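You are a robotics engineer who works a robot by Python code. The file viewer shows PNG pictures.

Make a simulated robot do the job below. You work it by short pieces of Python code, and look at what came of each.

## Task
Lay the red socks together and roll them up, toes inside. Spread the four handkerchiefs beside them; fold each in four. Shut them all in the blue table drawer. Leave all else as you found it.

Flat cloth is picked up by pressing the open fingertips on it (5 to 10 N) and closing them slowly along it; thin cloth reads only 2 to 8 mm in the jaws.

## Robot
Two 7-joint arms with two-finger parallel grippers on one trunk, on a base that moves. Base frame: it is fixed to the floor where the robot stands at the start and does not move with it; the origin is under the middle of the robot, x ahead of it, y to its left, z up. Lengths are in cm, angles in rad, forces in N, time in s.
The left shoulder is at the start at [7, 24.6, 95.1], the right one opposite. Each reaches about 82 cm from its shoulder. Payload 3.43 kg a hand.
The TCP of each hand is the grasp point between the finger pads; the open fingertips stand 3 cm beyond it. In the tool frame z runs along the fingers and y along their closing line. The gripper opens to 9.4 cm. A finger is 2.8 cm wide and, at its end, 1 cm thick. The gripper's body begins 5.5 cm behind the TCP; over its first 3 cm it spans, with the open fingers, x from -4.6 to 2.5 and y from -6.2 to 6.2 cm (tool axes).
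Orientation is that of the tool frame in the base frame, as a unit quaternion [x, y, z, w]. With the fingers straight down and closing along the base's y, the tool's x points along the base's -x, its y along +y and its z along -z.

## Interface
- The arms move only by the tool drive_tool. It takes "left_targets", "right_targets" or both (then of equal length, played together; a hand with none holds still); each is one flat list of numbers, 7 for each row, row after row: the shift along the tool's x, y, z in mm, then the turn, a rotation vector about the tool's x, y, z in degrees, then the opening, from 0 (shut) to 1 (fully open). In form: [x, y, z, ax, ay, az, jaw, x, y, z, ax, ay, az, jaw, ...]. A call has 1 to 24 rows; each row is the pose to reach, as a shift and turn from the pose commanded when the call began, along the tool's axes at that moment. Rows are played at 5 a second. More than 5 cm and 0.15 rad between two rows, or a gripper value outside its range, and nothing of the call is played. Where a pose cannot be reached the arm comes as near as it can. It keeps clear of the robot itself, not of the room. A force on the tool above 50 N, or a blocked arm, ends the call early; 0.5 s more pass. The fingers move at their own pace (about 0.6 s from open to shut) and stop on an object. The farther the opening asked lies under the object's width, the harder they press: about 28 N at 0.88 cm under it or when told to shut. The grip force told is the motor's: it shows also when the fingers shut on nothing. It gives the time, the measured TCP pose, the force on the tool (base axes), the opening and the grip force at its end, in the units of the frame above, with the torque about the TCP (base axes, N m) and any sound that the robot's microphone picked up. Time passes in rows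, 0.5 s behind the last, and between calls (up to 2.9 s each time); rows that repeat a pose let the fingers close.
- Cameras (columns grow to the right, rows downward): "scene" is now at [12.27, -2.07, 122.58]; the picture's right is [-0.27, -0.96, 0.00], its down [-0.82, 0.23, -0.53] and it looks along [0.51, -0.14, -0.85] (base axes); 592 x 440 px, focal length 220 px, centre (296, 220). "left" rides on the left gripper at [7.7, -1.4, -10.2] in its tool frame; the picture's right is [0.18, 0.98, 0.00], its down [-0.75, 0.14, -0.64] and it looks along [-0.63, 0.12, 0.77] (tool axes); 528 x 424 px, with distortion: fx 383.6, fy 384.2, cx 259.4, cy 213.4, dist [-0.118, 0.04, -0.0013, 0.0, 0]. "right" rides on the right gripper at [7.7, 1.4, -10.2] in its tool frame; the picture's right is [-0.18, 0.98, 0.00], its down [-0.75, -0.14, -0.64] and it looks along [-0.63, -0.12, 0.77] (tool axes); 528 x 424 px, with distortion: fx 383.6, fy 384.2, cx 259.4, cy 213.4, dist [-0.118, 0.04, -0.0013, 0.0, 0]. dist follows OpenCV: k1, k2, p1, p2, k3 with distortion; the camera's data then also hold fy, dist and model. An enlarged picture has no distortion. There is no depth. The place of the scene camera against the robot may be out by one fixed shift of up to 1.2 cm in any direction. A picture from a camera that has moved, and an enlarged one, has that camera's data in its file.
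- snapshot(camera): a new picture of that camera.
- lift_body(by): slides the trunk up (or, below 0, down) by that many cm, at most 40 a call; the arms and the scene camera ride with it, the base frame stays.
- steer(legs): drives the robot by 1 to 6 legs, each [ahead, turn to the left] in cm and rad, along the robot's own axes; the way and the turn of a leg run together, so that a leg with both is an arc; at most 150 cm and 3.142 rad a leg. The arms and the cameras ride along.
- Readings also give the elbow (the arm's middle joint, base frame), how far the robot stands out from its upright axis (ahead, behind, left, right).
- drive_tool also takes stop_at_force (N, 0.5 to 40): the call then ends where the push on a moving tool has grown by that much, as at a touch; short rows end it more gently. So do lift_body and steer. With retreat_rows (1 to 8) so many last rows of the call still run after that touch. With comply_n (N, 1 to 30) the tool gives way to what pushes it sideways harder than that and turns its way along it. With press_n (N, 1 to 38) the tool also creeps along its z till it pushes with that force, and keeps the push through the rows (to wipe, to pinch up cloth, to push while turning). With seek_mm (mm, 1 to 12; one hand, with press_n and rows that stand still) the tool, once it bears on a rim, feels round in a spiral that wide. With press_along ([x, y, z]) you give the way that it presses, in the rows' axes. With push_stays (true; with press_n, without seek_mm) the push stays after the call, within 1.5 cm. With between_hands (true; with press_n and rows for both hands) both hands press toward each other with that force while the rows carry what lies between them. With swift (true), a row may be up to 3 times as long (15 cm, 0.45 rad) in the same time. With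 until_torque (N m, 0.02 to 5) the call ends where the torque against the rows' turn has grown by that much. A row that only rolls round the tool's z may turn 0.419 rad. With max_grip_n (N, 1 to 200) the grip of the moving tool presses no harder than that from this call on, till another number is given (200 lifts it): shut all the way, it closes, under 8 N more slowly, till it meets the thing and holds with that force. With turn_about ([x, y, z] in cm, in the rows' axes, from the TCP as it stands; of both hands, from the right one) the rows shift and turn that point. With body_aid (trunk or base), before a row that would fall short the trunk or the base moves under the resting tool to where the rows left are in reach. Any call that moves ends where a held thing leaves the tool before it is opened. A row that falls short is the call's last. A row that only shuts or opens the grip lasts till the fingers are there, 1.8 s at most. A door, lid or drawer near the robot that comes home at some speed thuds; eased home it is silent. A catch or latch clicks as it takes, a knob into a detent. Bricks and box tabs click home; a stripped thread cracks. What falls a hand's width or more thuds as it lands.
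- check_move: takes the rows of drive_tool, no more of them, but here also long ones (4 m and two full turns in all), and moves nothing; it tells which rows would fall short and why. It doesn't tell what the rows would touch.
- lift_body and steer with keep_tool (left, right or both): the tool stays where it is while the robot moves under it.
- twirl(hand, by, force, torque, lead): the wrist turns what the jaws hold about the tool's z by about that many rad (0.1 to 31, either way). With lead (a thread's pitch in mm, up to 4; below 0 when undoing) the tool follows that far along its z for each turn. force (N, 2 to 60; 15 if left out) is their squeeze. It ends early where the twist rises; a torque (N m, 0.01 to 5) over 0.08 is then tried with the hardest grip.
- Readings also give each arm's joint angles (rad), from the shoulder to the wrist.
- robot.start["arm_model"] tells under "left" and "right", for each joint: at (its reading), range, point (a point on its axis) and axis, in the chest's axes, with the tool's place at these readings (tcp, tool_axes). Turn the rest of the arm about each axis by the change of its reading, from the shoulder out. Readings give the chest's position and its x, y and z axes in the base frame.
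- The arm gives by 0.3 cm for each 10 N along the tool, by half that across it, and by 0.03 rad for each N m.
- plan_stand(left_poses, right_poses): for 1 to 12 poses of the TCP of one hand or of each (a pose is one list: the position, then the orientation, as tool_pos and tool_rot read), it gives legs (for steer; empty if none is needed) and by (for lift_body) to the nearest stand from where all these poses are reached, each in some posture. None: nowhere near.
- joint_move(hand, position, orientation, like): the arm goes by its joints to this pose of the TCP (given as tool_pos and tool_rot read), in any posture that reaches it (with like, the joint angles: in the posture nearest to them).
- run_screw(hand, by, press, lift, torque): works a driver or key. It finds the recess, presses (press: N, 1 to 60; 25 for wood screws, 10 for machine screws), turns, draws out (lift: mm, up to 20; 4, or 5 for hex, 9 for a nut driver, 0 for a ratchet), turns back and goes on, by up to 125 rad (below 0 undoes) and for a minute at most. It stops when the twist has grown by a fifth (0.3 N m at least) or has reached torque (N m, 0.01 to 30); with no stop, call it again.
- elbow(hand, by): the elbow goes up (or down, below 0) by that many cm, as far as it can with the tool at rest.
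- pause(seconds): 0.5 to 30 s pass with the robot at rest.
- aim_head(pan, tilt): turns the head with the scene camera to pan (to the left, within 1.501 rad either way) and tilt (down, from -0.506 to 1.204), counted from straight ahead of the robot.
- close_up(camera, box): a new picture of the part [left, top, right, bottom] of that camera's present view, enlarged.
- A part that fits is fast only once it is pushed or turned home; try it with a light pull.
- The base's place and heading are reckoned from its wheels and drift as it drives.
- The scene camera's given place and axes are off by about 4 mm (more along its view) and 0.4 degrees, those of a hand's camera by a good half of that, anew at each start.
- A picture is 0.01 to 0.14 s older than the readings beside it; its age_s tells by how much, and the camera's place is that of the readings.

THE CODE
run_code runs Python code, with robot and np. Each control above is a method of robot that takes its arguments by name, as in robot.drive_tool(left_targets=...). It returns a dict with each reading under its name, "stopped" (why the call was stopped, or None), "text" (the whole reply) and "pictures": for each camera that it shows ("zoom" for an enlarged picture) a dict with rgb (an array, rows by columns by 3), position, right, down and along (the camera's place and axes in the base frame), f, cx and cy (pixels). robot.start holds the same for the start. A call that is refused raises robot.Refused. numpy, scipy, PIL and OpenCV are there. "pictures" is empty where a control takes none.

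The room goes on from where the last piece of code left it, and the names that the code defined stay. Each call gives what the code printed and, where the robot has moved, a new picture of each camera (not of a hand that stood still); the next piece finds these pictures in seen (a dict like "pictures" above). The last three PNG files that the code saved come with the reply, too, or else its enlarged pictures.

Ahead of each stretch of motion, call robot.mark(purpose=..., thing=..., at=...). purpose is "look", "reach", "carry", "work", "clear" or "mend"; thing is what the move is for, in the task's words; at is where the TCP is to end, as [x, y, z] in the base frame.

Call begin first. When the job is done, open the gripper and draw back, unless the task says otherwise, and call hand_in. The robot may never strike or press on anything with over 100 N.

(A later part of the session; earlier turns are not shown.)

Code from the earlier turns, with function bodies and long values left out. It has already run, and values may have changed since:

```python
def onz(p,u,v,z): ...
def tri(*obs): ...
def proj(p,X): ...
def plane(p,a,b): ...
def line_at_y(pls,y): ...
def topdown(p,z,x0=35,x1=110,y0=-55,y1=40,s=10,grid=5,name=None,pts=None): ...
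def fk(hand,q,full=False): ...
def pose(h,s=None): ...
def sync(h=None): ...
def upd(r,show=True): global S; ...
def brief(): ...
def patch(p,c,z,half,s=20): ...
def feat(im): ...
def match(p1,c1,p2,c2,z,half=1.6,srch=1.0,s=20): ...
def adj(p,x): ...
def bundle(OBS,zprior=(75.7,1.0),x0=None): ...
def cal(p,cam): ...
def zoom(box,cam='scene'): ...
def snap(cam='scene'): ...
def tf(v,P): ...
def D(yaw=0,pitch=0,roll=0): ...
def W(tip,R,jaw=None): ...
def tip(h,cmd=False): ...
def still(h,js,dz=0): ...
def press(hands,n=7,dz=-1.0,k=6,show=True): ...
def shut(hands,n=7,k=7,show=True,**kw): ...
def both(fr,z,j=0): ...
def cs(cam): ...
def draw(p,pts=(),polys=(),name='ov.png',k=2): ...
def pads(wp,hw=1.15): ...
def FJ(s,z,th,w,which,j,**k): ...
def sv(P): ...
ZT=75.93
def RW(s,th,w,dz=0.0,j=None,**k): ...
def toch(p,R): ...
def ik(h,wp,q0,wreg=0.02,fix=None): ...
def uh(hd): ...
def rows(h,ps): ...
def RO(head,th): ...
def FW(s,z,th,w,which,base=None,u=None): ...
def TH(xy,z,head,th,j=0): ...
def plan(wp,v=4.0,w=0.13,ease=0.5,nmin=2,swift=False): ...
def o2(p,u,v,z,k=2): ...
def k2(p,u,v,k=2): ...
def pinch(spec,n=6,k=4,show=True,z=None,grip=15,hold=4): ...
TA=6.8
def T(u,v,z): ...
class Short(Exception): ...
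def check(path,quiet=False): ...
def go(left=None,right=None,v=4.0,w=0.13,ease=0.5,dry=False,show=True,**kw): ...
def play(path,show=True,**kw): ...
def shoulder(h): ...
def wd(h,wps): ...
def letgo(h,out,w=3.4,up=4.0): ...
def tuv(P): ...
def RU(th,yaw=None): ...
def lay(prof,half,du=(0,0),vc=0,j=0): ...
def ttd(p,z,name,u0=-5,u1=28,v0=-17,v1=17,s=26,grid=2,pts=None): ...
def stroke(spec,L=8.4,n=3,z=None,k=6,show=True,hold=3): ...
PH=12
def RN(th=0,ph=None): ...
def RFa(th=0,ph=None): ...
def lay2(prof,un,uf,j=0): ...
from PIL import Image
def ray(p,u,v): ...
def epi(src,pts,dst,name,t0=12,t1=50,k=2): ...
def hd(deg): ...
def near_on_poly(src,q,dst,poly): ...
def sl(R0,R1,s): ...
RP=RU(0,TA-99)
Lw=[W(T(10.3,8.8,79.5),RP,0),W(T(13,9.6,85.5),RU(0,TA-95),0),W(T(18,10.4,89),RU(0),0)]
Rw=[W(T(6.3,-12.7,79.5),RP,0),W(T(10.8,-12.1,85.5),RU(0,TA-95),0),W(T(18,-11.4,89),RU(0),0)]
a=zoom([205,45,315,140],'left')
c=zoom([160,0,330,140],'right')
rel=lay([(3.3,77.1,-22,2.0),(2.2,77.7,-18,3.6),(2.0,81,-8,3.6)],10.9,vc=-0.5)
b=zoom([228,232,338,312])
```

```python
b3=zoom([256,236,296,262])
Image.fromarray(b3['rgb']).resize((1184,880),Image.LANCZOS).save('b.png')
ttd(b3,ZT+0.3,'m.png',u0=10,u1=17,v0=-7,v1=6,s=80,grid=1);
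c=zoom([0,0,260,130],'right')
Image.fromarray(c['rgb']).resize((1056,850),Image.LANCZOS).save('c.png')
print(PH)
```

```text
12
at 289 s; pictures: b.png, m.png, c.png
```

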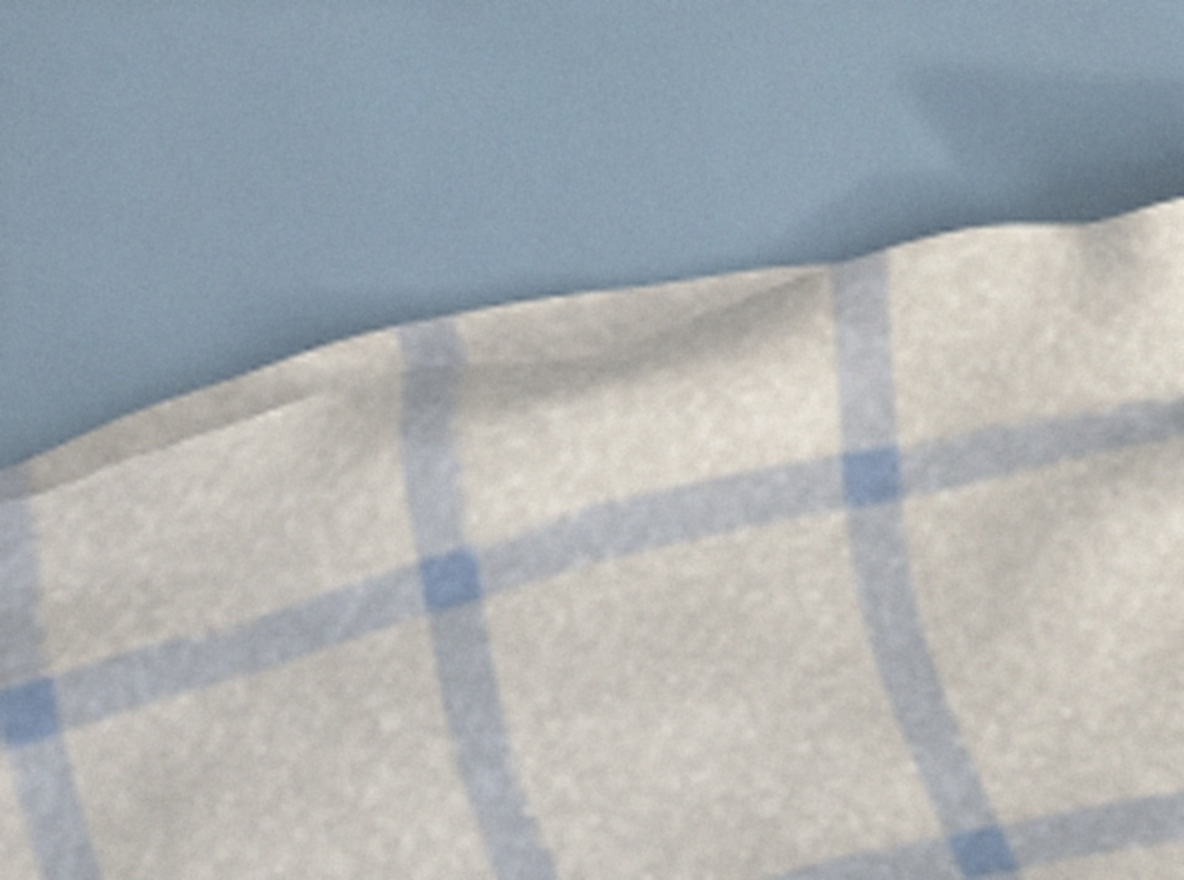

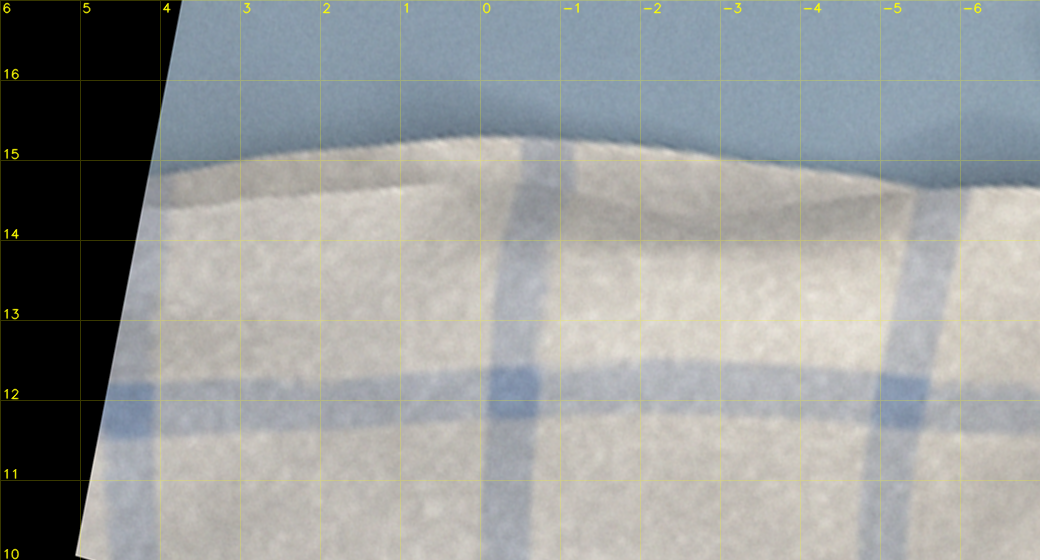

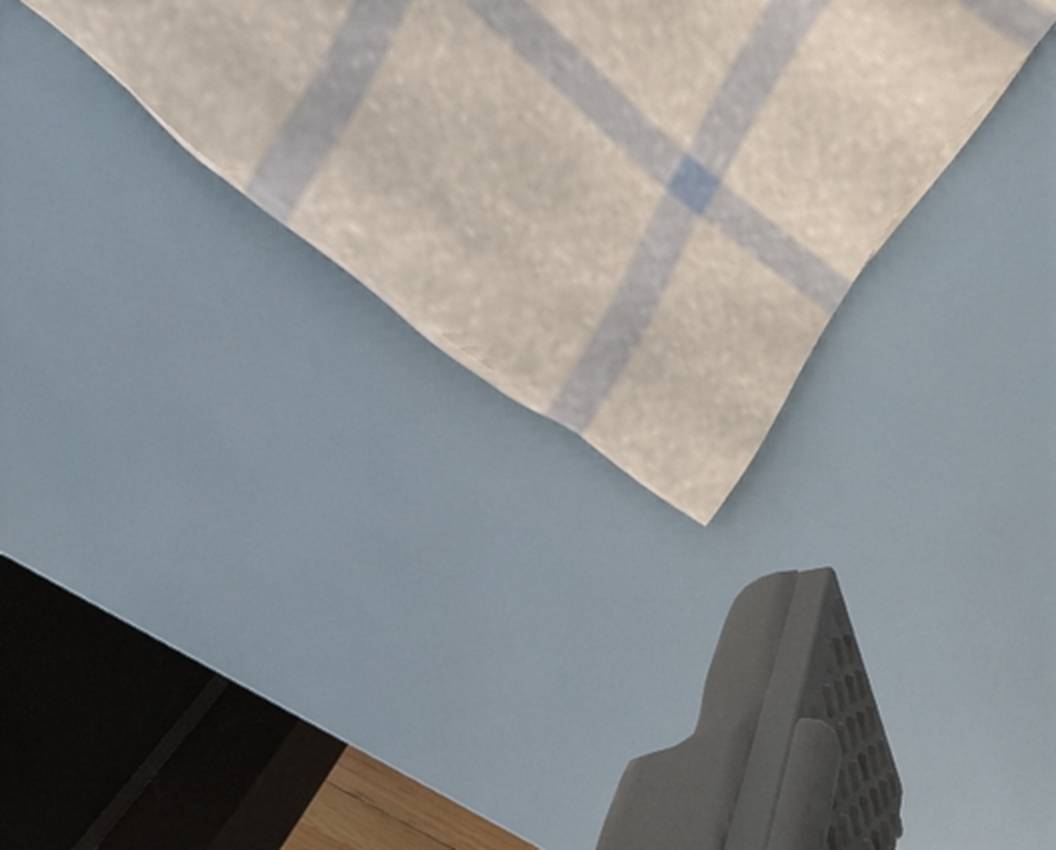

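```python
pn=T(4.25,-0.45,76.9); pf=T(14.0,-0.6,78.3)
Lw=[W(T(3.6,4,82.5),D(TA-15,10),3.7/9.4),W(pn+[0,0,2],RN(),3.7/9.4),W(pn,RN(),3.7/9.4)]
Rw=[W(T(13.5,-6,83.5),D(TA-165,10),3.7/9.4),W(pf+[0,0,1.5],RFa(),3.7/9.4),W(pf,RFa(),3.7/9.4)]
robot.mark(purpose='reach',thing='white handkerchief',at=list(map(float,Lw[-1][0])))
go(left=Lw,right=Rw,v=[4,3,1.5],w=0.15,show=False)
c0=zoom([130,40,400,240],'right')
pinch({'left':(pn,RN(),3.7,(0,0))},n=8,k=5,z=ZT+0.6)
c=zoom([130,40,400,240],'right'); a=zoom([130,40,400,240],'left')
for p,n in ((c0,'c0.png'),(c,'c.png'),(a,'a.png')):
    Image.fromarray(p['rgb']).resize((1056,850),Image.LANCZOS).save(n)
```

```text
t 295.5 stopped: None
  left pos [57.68 -2.05 79.26] z [ 0.21  0.02 -0.98] y [-0.12  0.99 -0.01] F [-0.5 -1.4  8.6] w 0.3 gf 15.4 q [ 2.02 -0.29  0.7   1.98 -1.57 -0.72  2.45]
  right pos [68.7  -0.93 80.91] z [-0.21 -0.03 -0.98] y [ 0.12 -0.99  0.  ] F [ 0.3  0.9 -0.3] w 3.63 gf 0.0 q [1.82 0.04 0.73 1.5  1.96 1.05 0.72]
at 296 s; pictures: scene, right, left, c0.png, c.png, a.png
```

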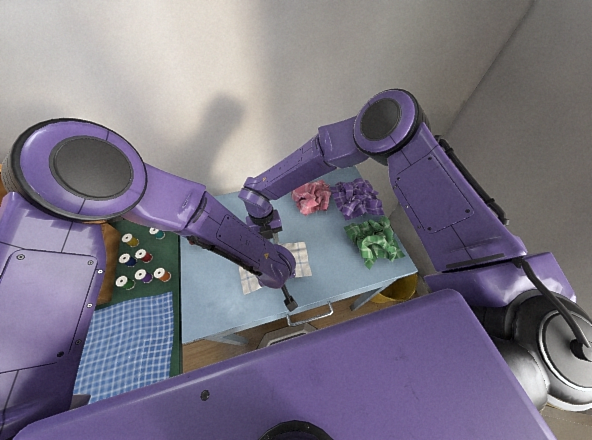

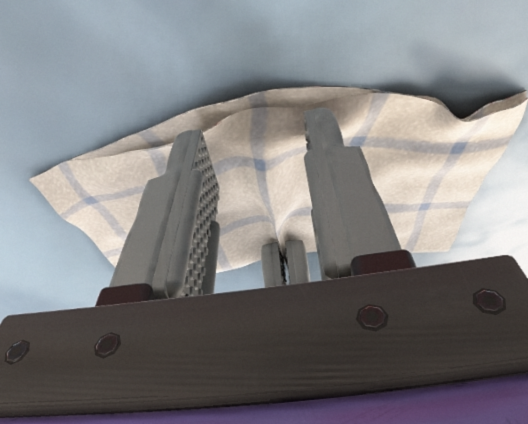

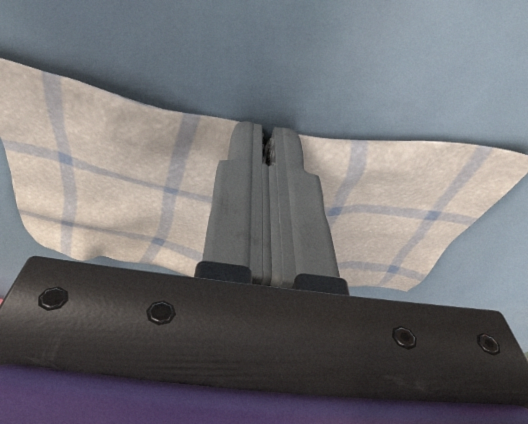

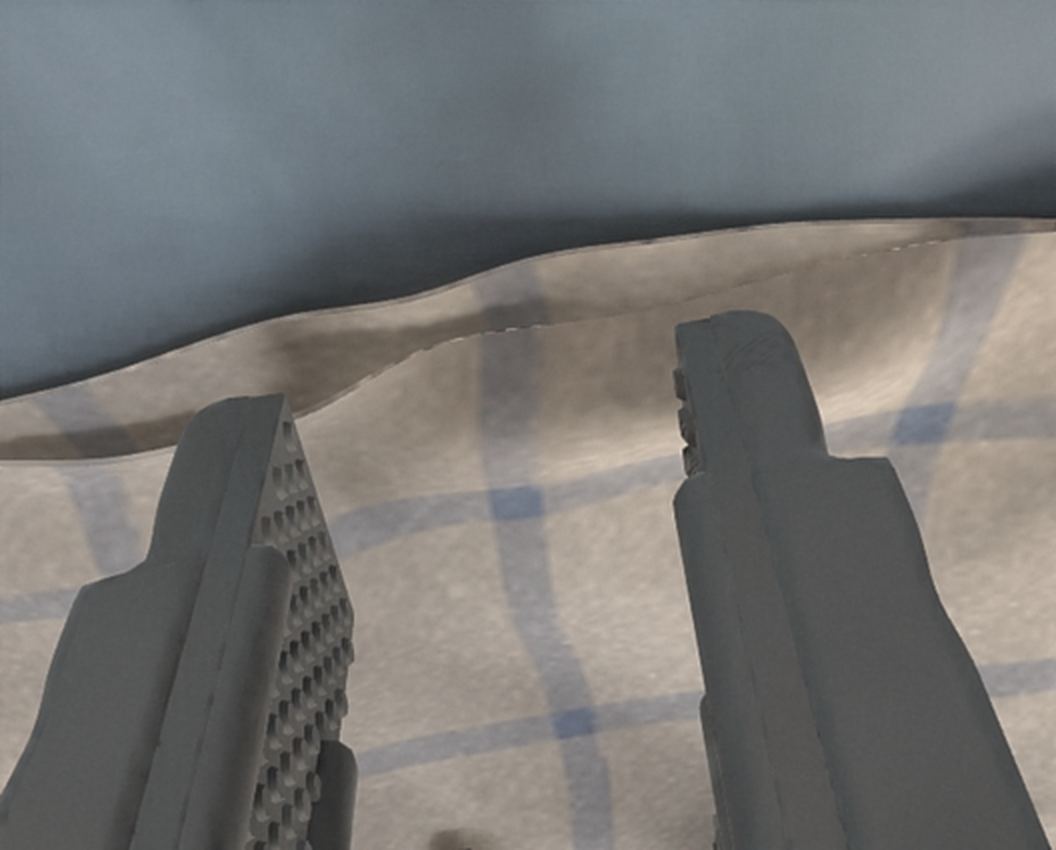

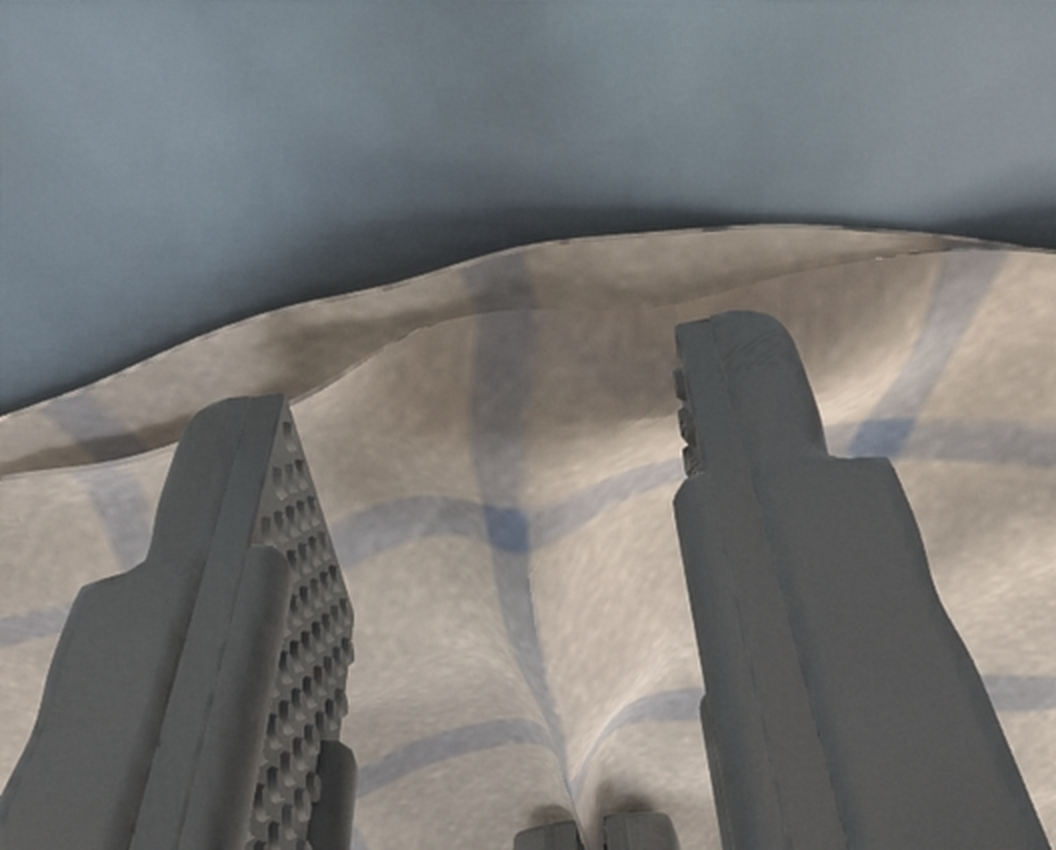

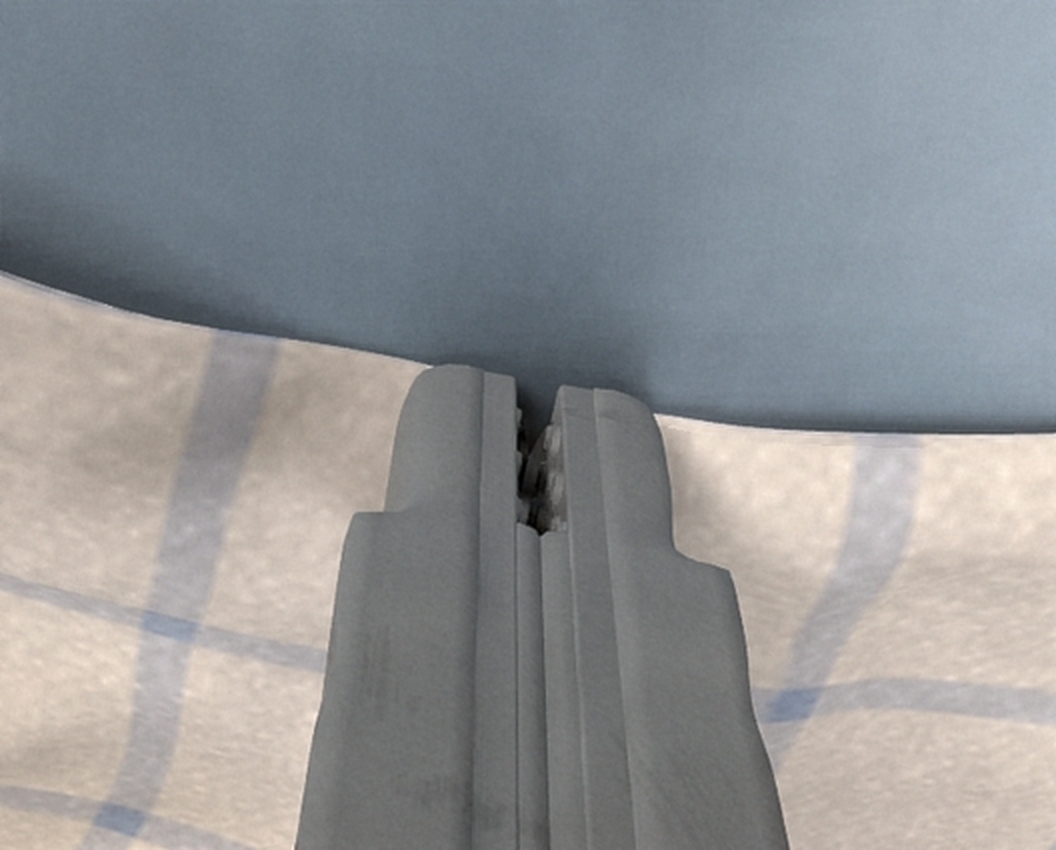

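```python
def foot(u,v,R,w,z=ZT+0.25):
    out=[]
    for pp in pads(W(T(u,v,76.5),R,w/9.4)):
        out.append([np.array([q[0],q[1],z]) for q in pp])
    return out
draw(c,polys=foot(14.0,-0.6,RFa(),3.7),name='ov.png')
for q in [(150,360),(260,316),(370,290),(500,252),(660,232),(780,223),(880,230)]: print('lower',np.round(tuv(o2(c,*q,ZT+0.3))[:2],2))
for q in [(150,452),(300,395),(420,330),(500,310),(670,303),(800,272),(880,258)]: print('top',np.round(tuv(o2(c,*q,ZT+0.5))[:2],2))
```

```text
lower [14.95  3.21]
lower [15.26  1.85]
lower [15.33  0.6 ]
lower [15.51 -0.84]
lower [15.4  -2.52]
lower [15.24 -3.76]
lower [14.94 -4.79]
top [13.85  3.62]
top [14.28  1.68]
top [14.86  0.16]
top [14.94 -0.73]
top [14.64 -2.53]
top [14.74 -3.92]
top [14.74 -4.75]
at 296 s; pictures: ov.png
```

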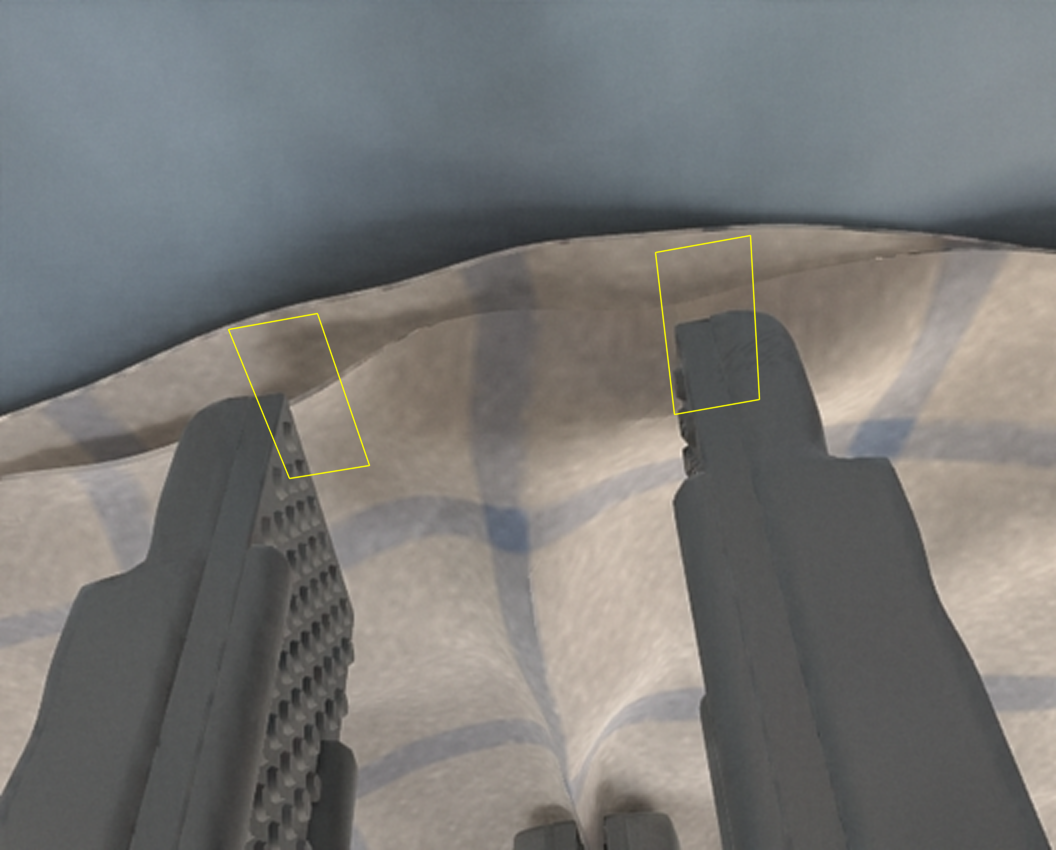

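```python
pf=T(14.0,-0.6,76.9)
robot.mark(purpose='reach',thing='white handkerchief',at=list(map(float,pf+[0,0,2.5])))
go(right=[W(pf,RFa(),3.7/9.4)],v=1.5,show=False)
pinch({'right':(pf,RFa(),3.7,(0,0))},n=9,k=6,z=ZT+0.6)
c=zoom([150,50,370,220],'right')
Image.fromarray(c['rgb']).resize((1056,850),Image.LANCZOS).save('c.png')
```

```text
t 299.8 stopped: None
  left pos [57.67 -2.05 79.26] z [ 0.21  0.02 -0.98] y [-0.12  0.99 -0.  ] F [ 0.6 -1.3  7.4] w 0.3 gf 15.2 q [ 2.02 -0.29  0.7   1.98 -1.57 -0.72  2.46]
  right pos [68.65 -0.93 79.24] z [-0.21 -0.02 -0.98] y [ 0.11 -0.99 -0.  ] F [-0.8 -0.5 10.1] w 0.26 gf 14.9 q [1.77 0.04 0.72 1.47 1.94 1.03 0.73]
at 300 s; pictures: scene, right, c.png
```

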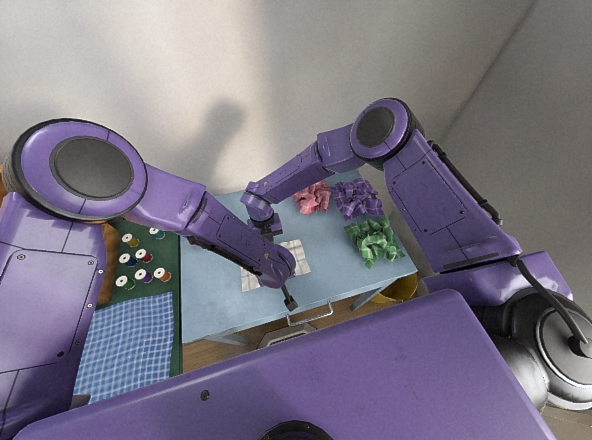

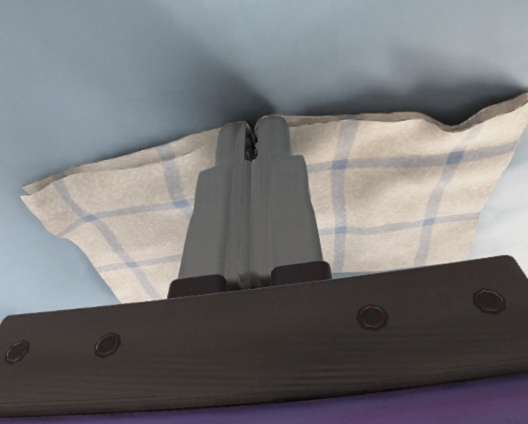

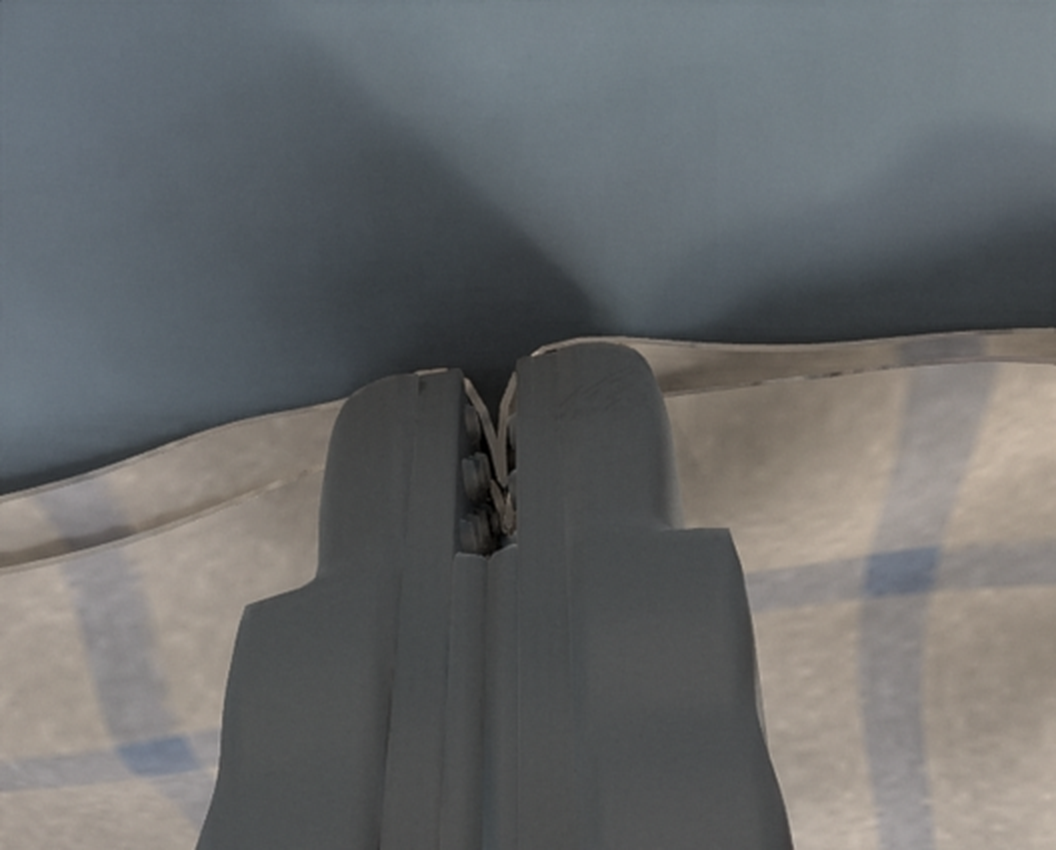

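```python
robot.mark(purpose='work',thing='white handkerchief',at=list(map(float,T(4.25,-6.5,91.5))))
go(**lay2([(-0.5,79.3),(-2.3,85),(-6.5,88.6)],4.25,14.0),v=[2,3,3])
c=zoom([150,0,370,170],'right'); a=zoom([150,0,370,170],'left')
for p,n in ((c,'c.png'),(a,'a.png')):
    Image.fromarray(p['rgb']).resize((1056,850),Image.LANCZOS).save(n)
```

```text
t 301.8 stopped: None
  left pos [58.42 -8.07 91.15] z [ 0.2   0.03 -0.98] y [-0.12  0.99  0.01] F [ 0.6 -0.3 -1. ] w 0.3 gf 14.6 q [ 2.18 -0.18  1.02  1.95 -1.09 -1.02  2.21]
  right pos [69.36 -6.66 91.15] z [-0.21 -0.03 -0.98] y [ 0.12 -0.99  0.01] F [-1.   1.3 -0.9] w 0.26 gf 14.3 q [2.1  0.27 0.74 1.75 1.97 1.19 0.62]
at 304 s; pictures: scene, right, left, c.png, a.png
```

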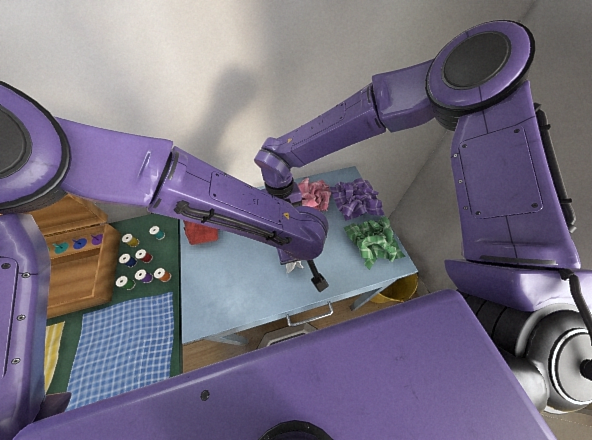

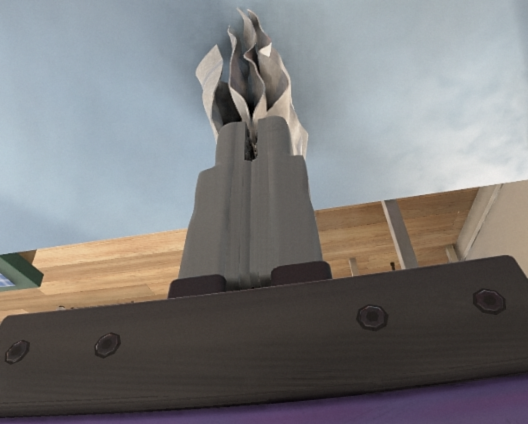

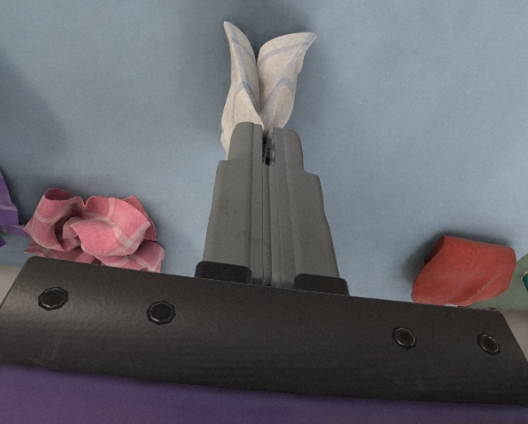

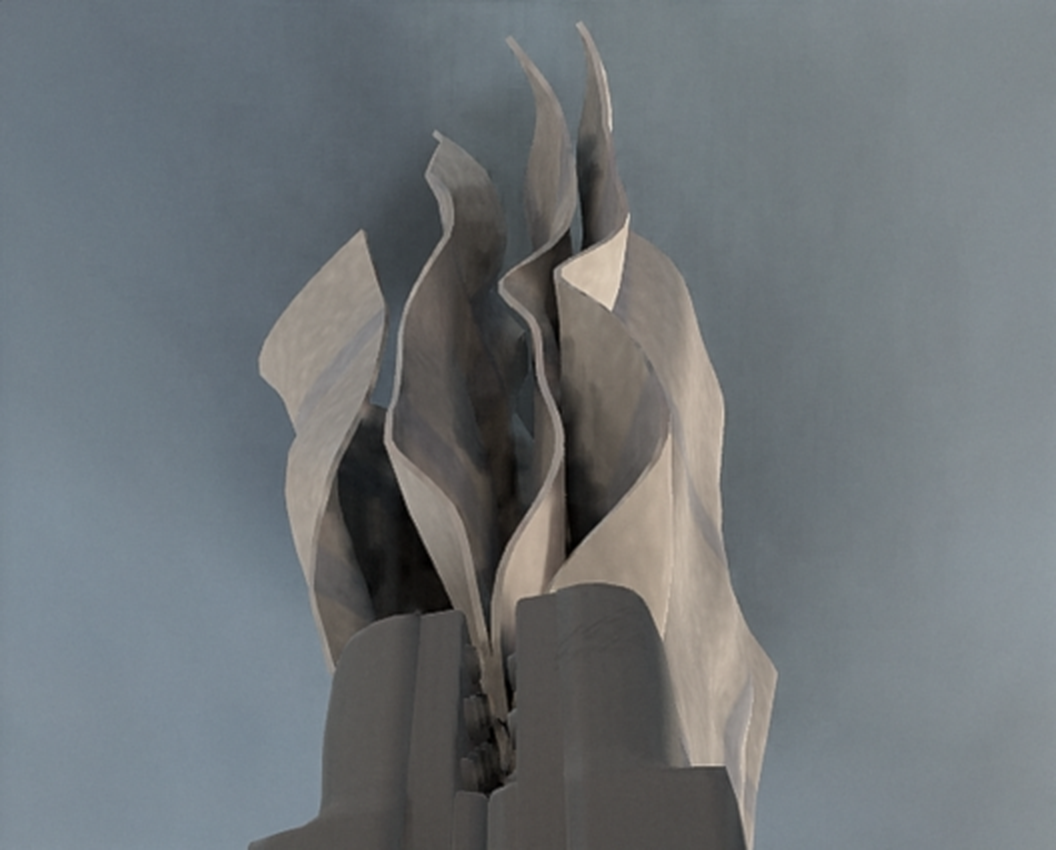

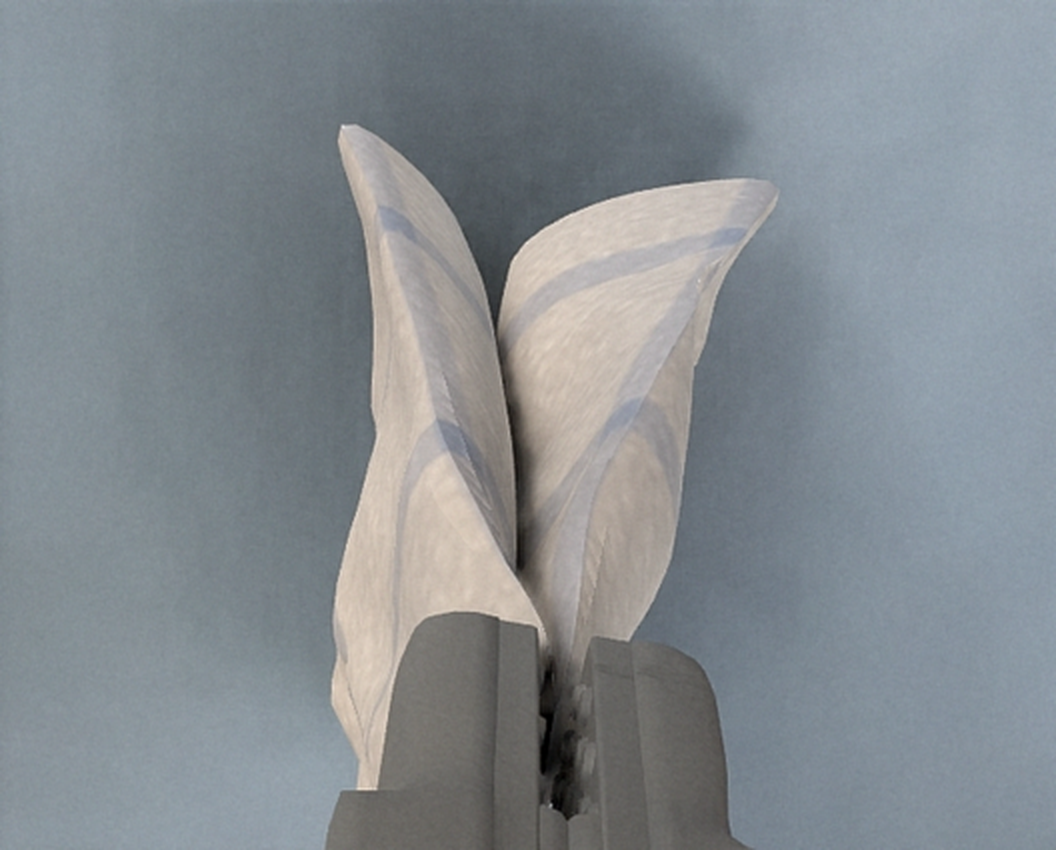

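```python
prof=[(0,89.6),(6.3,88.8,-2),(4.6,86.7,-6),(0.8,84.4,-10),(-3.6,80.7,-15),(-6.4,78.1,-20),(-7.6,77.1,-23)]
robot.mark(purpose='work',thing='white handkerchief',at=list(map(float,T(4.25,-8.5,79.8))))
go(**lay2(prof,4.25,14.0),v=[3.5,3,2.5,3,3,2.5,1.5])
c=zoom([100,20,500,300],'right'); a=zoom([30,20,430,300],'left')
for p,n in ((c,'c.png'),(a,'a.png')):
    Image.fromarray(p['rgb']).resize((1056,850),Image.LANCZOS).save(n)
```

```text
t 307.3 stopped: None
  left pos [ 58.57 -10.27  79.39] z [ 0.16  0.41 -0.9 ] y [-0.11  0.91  0.4 ] F [0.8 0.8 0. ] w 0.3 gf 15.1 q [ 1.51 -0.41  0.99  1.38 -1.09 -1.76  2.34]
  right pos [69.62 -9.04 79.55] z [-0.25  0.36 -0.9 ] y [ 0.11 -0.91 -0.39] F [-1.   1.2  4.1] w 0.3 gf 15.8 q [1.7  0.56 0.79 1.68 2.02 0.82 0.34]
at 307 s; pictures: scene, right, left, c.png, a.png
```

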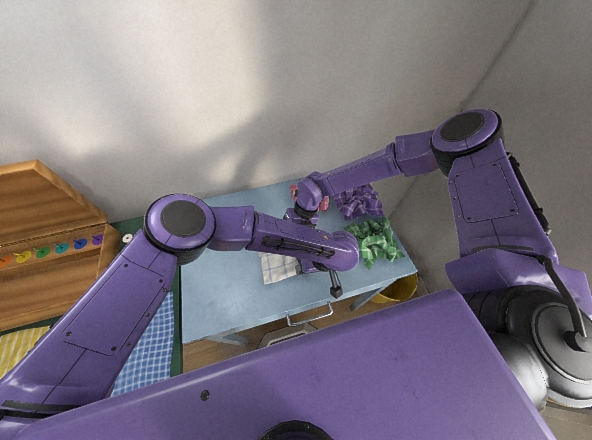

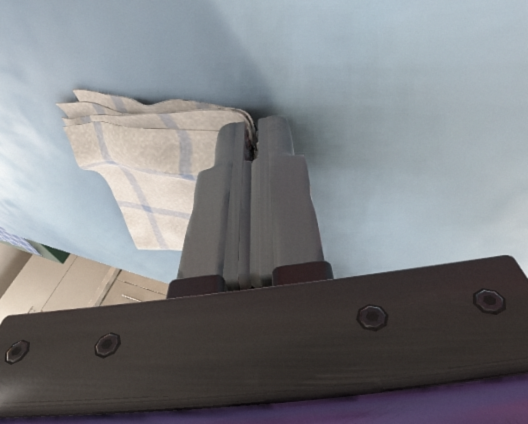

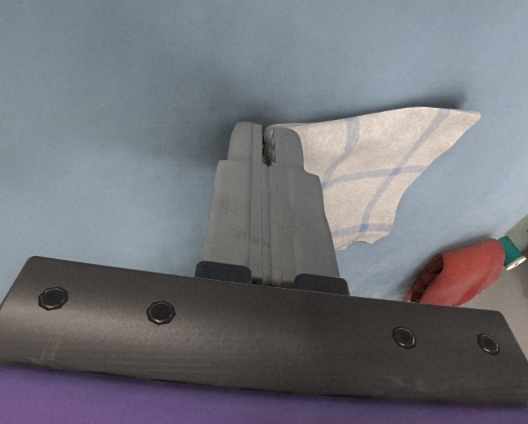

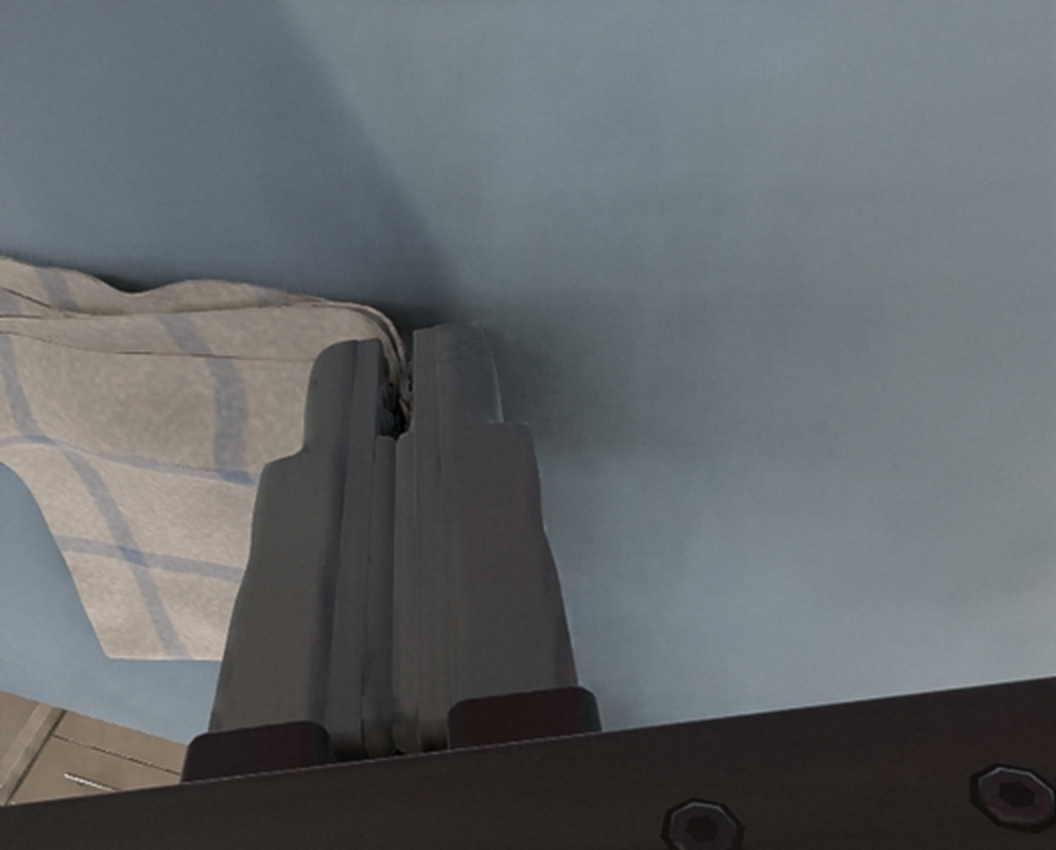

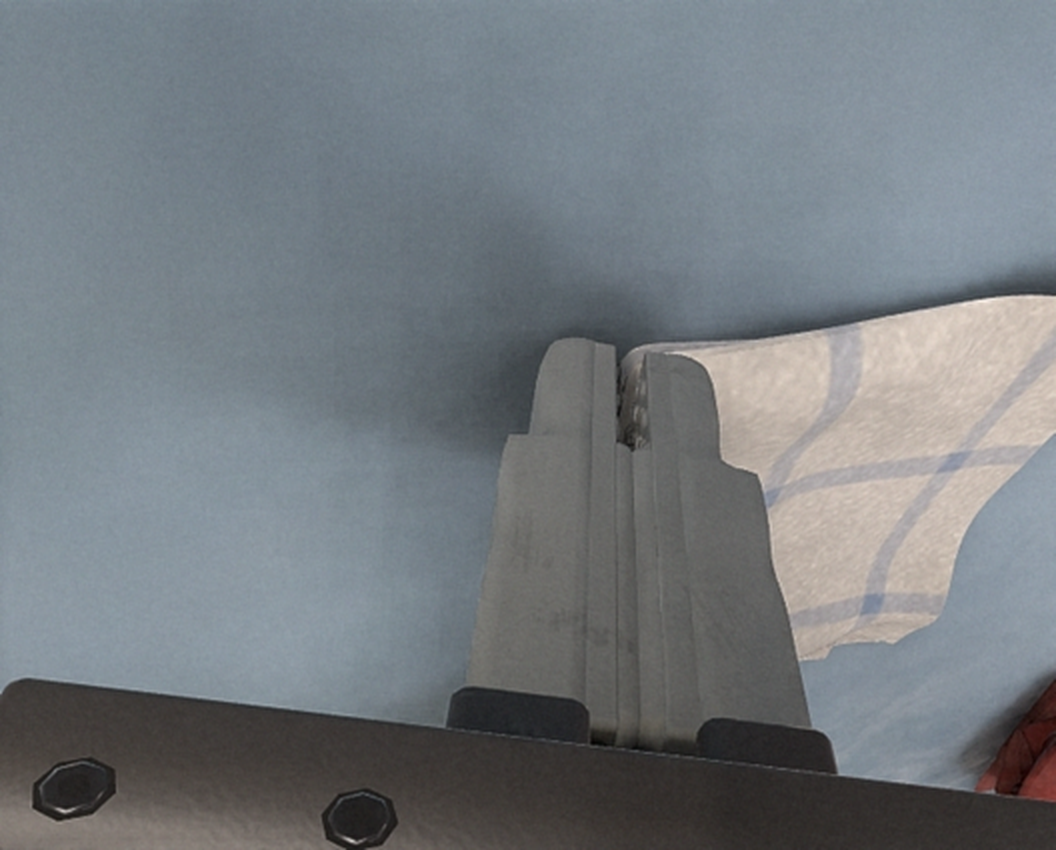

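```python
rel=lay2([(-7.9,77.45,-21,2.0),(-9.0,78.05,-17,3.6),(-9.2,81.3,-8,3.6)],4.25,14.0)
rel['left']+=[W(T(6,8,86),D(TA-25,5),6.0/9.4)]
rel['right']+=[W(T(13,-20,88),D(TA-140),3.7/9.4)]
robot.mark(purpose='clear',thing='white handkerchief',at=list(map(float,rel['left'][-1][0])))
go(**rel,v=[1,1,2.5,4],w=0.15)
b=zoom([250,225,330,300])
Image.fromarray(b['rgb']).resize((1184,880),Image.LANCZOS).save('b.png')
ttd(b,ZT+0.6,'m.png',u0=-1,u1=19,v0=-14,v1=10,s=40);
```

```text
t 309.9 stopped: None
  left pos [58.78  6.67 88.69] z [ 0.08 -0.02 -1.  ] y [0.32 0.95 0.01] F [ 0.9 -0.5  0.1] w 6.1 gf 0.1 q [ 1.61  0.63  1.23  2.24 -1.39 -1.52  1.66]
  right pos [ 69.43 -20.23  90.68] z [-0.   -0.01 -1.  ] y [ 0.73 -0.68  0.  ] F [ 0.2  1.3 -0.9] w 3.59 gf 0.1 q [2.33 0.64 0.46 2.11 1.65 0.97 0.02]
at 310 s; pictures: scene, right, left, b.png, m.png
```

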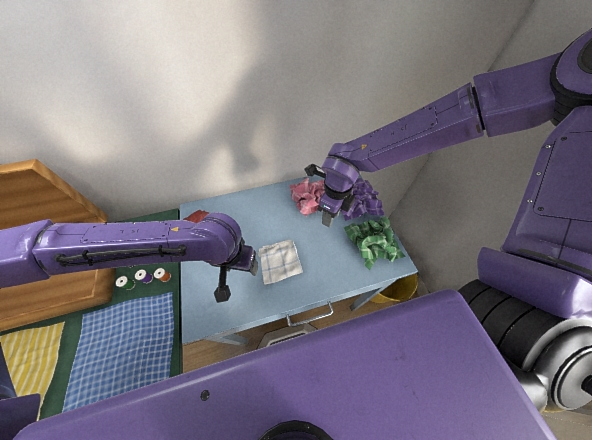

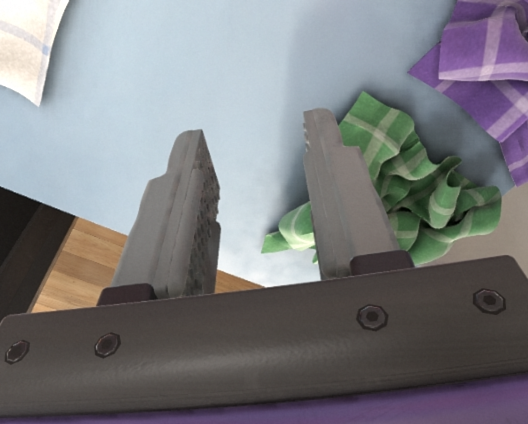

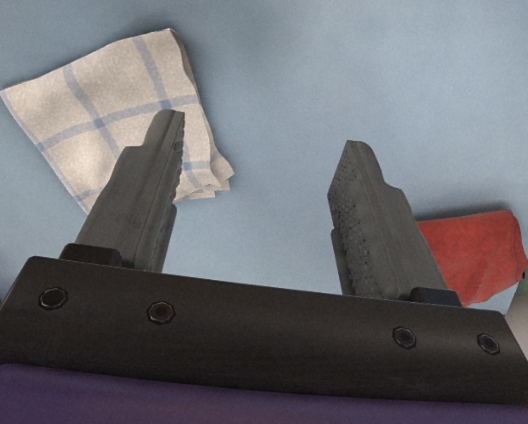

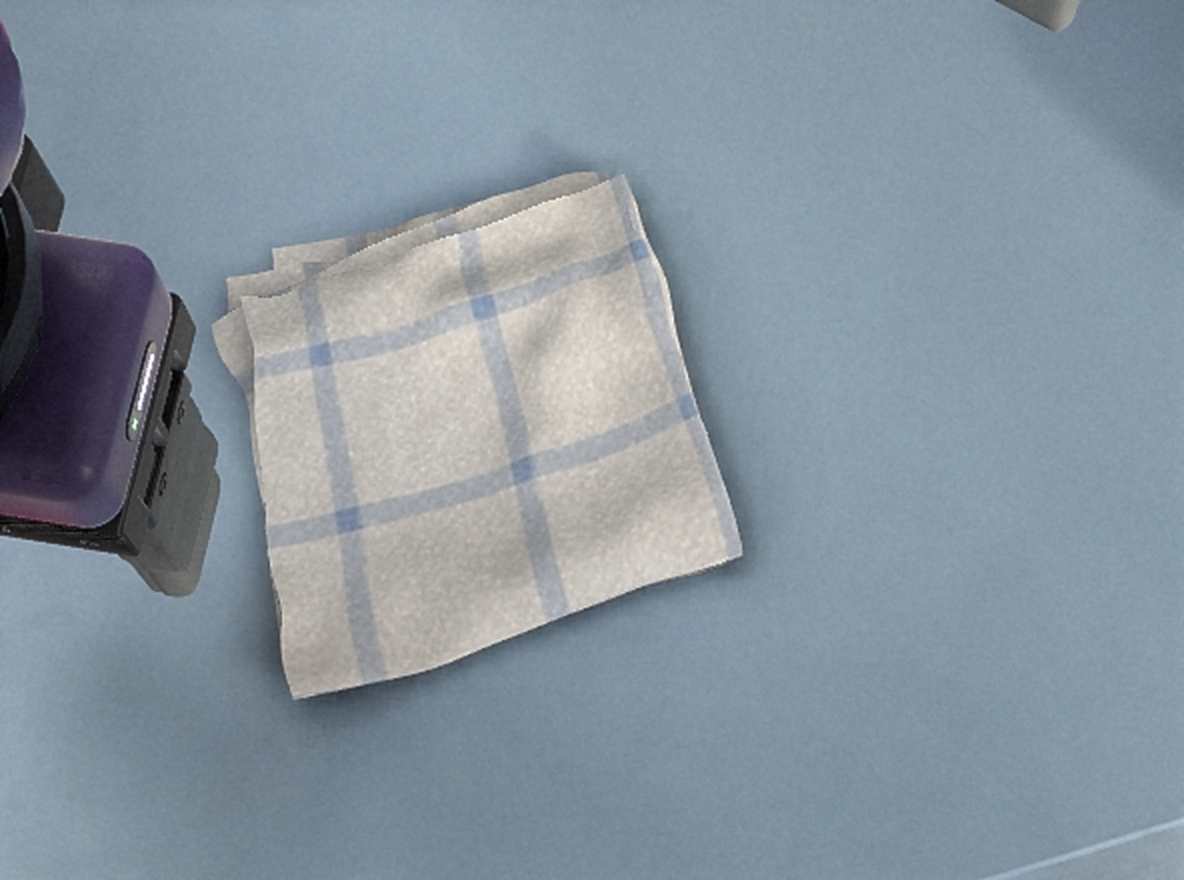

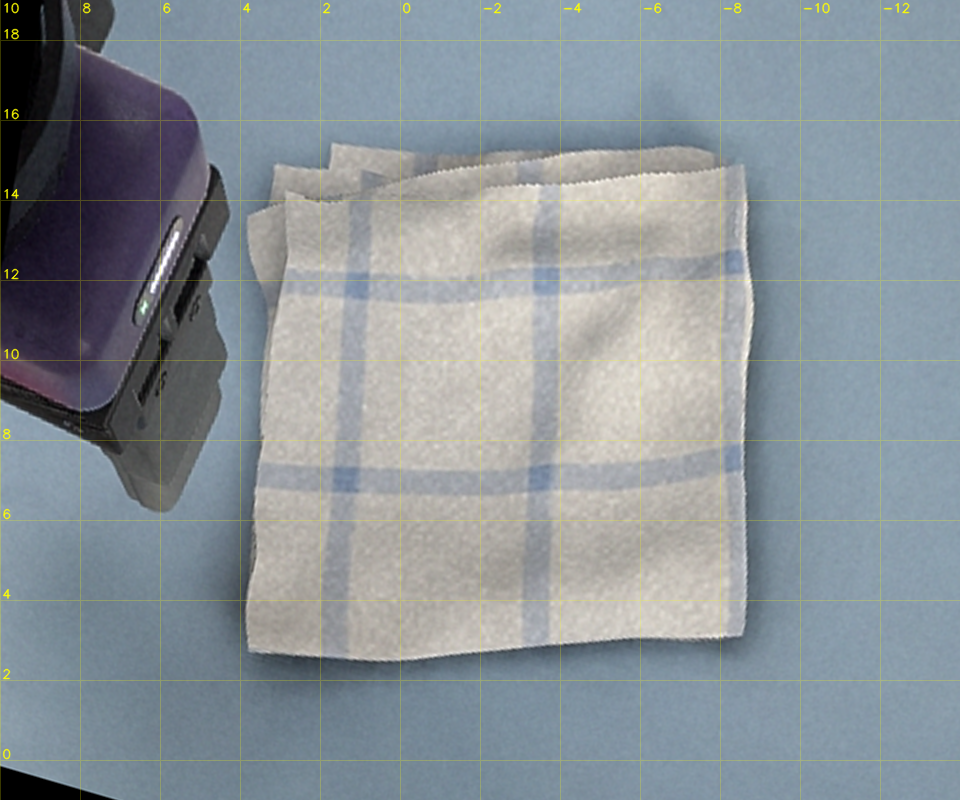

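```python
gz=zoom([338,212,410,274])
Image.fromarray(np.clip((gz['rgb']/255.)**0.8*255,0,255).astype(np.uint8)).resize((1184,880),Image.LANCZOS).save('b.png')
ttd(gz,ZT+0.6,'m.png',u0=-5,u1=20,v0=-48,v1=-23,s=38);
c=zoom([250,70,520,290],'right')
Image.fromarray(c['rgb']).resize((1056,850),Image.LANCZOS).save('c.png')
```

```text
at 310 s; pictures: b.png, m.png, c.png
```

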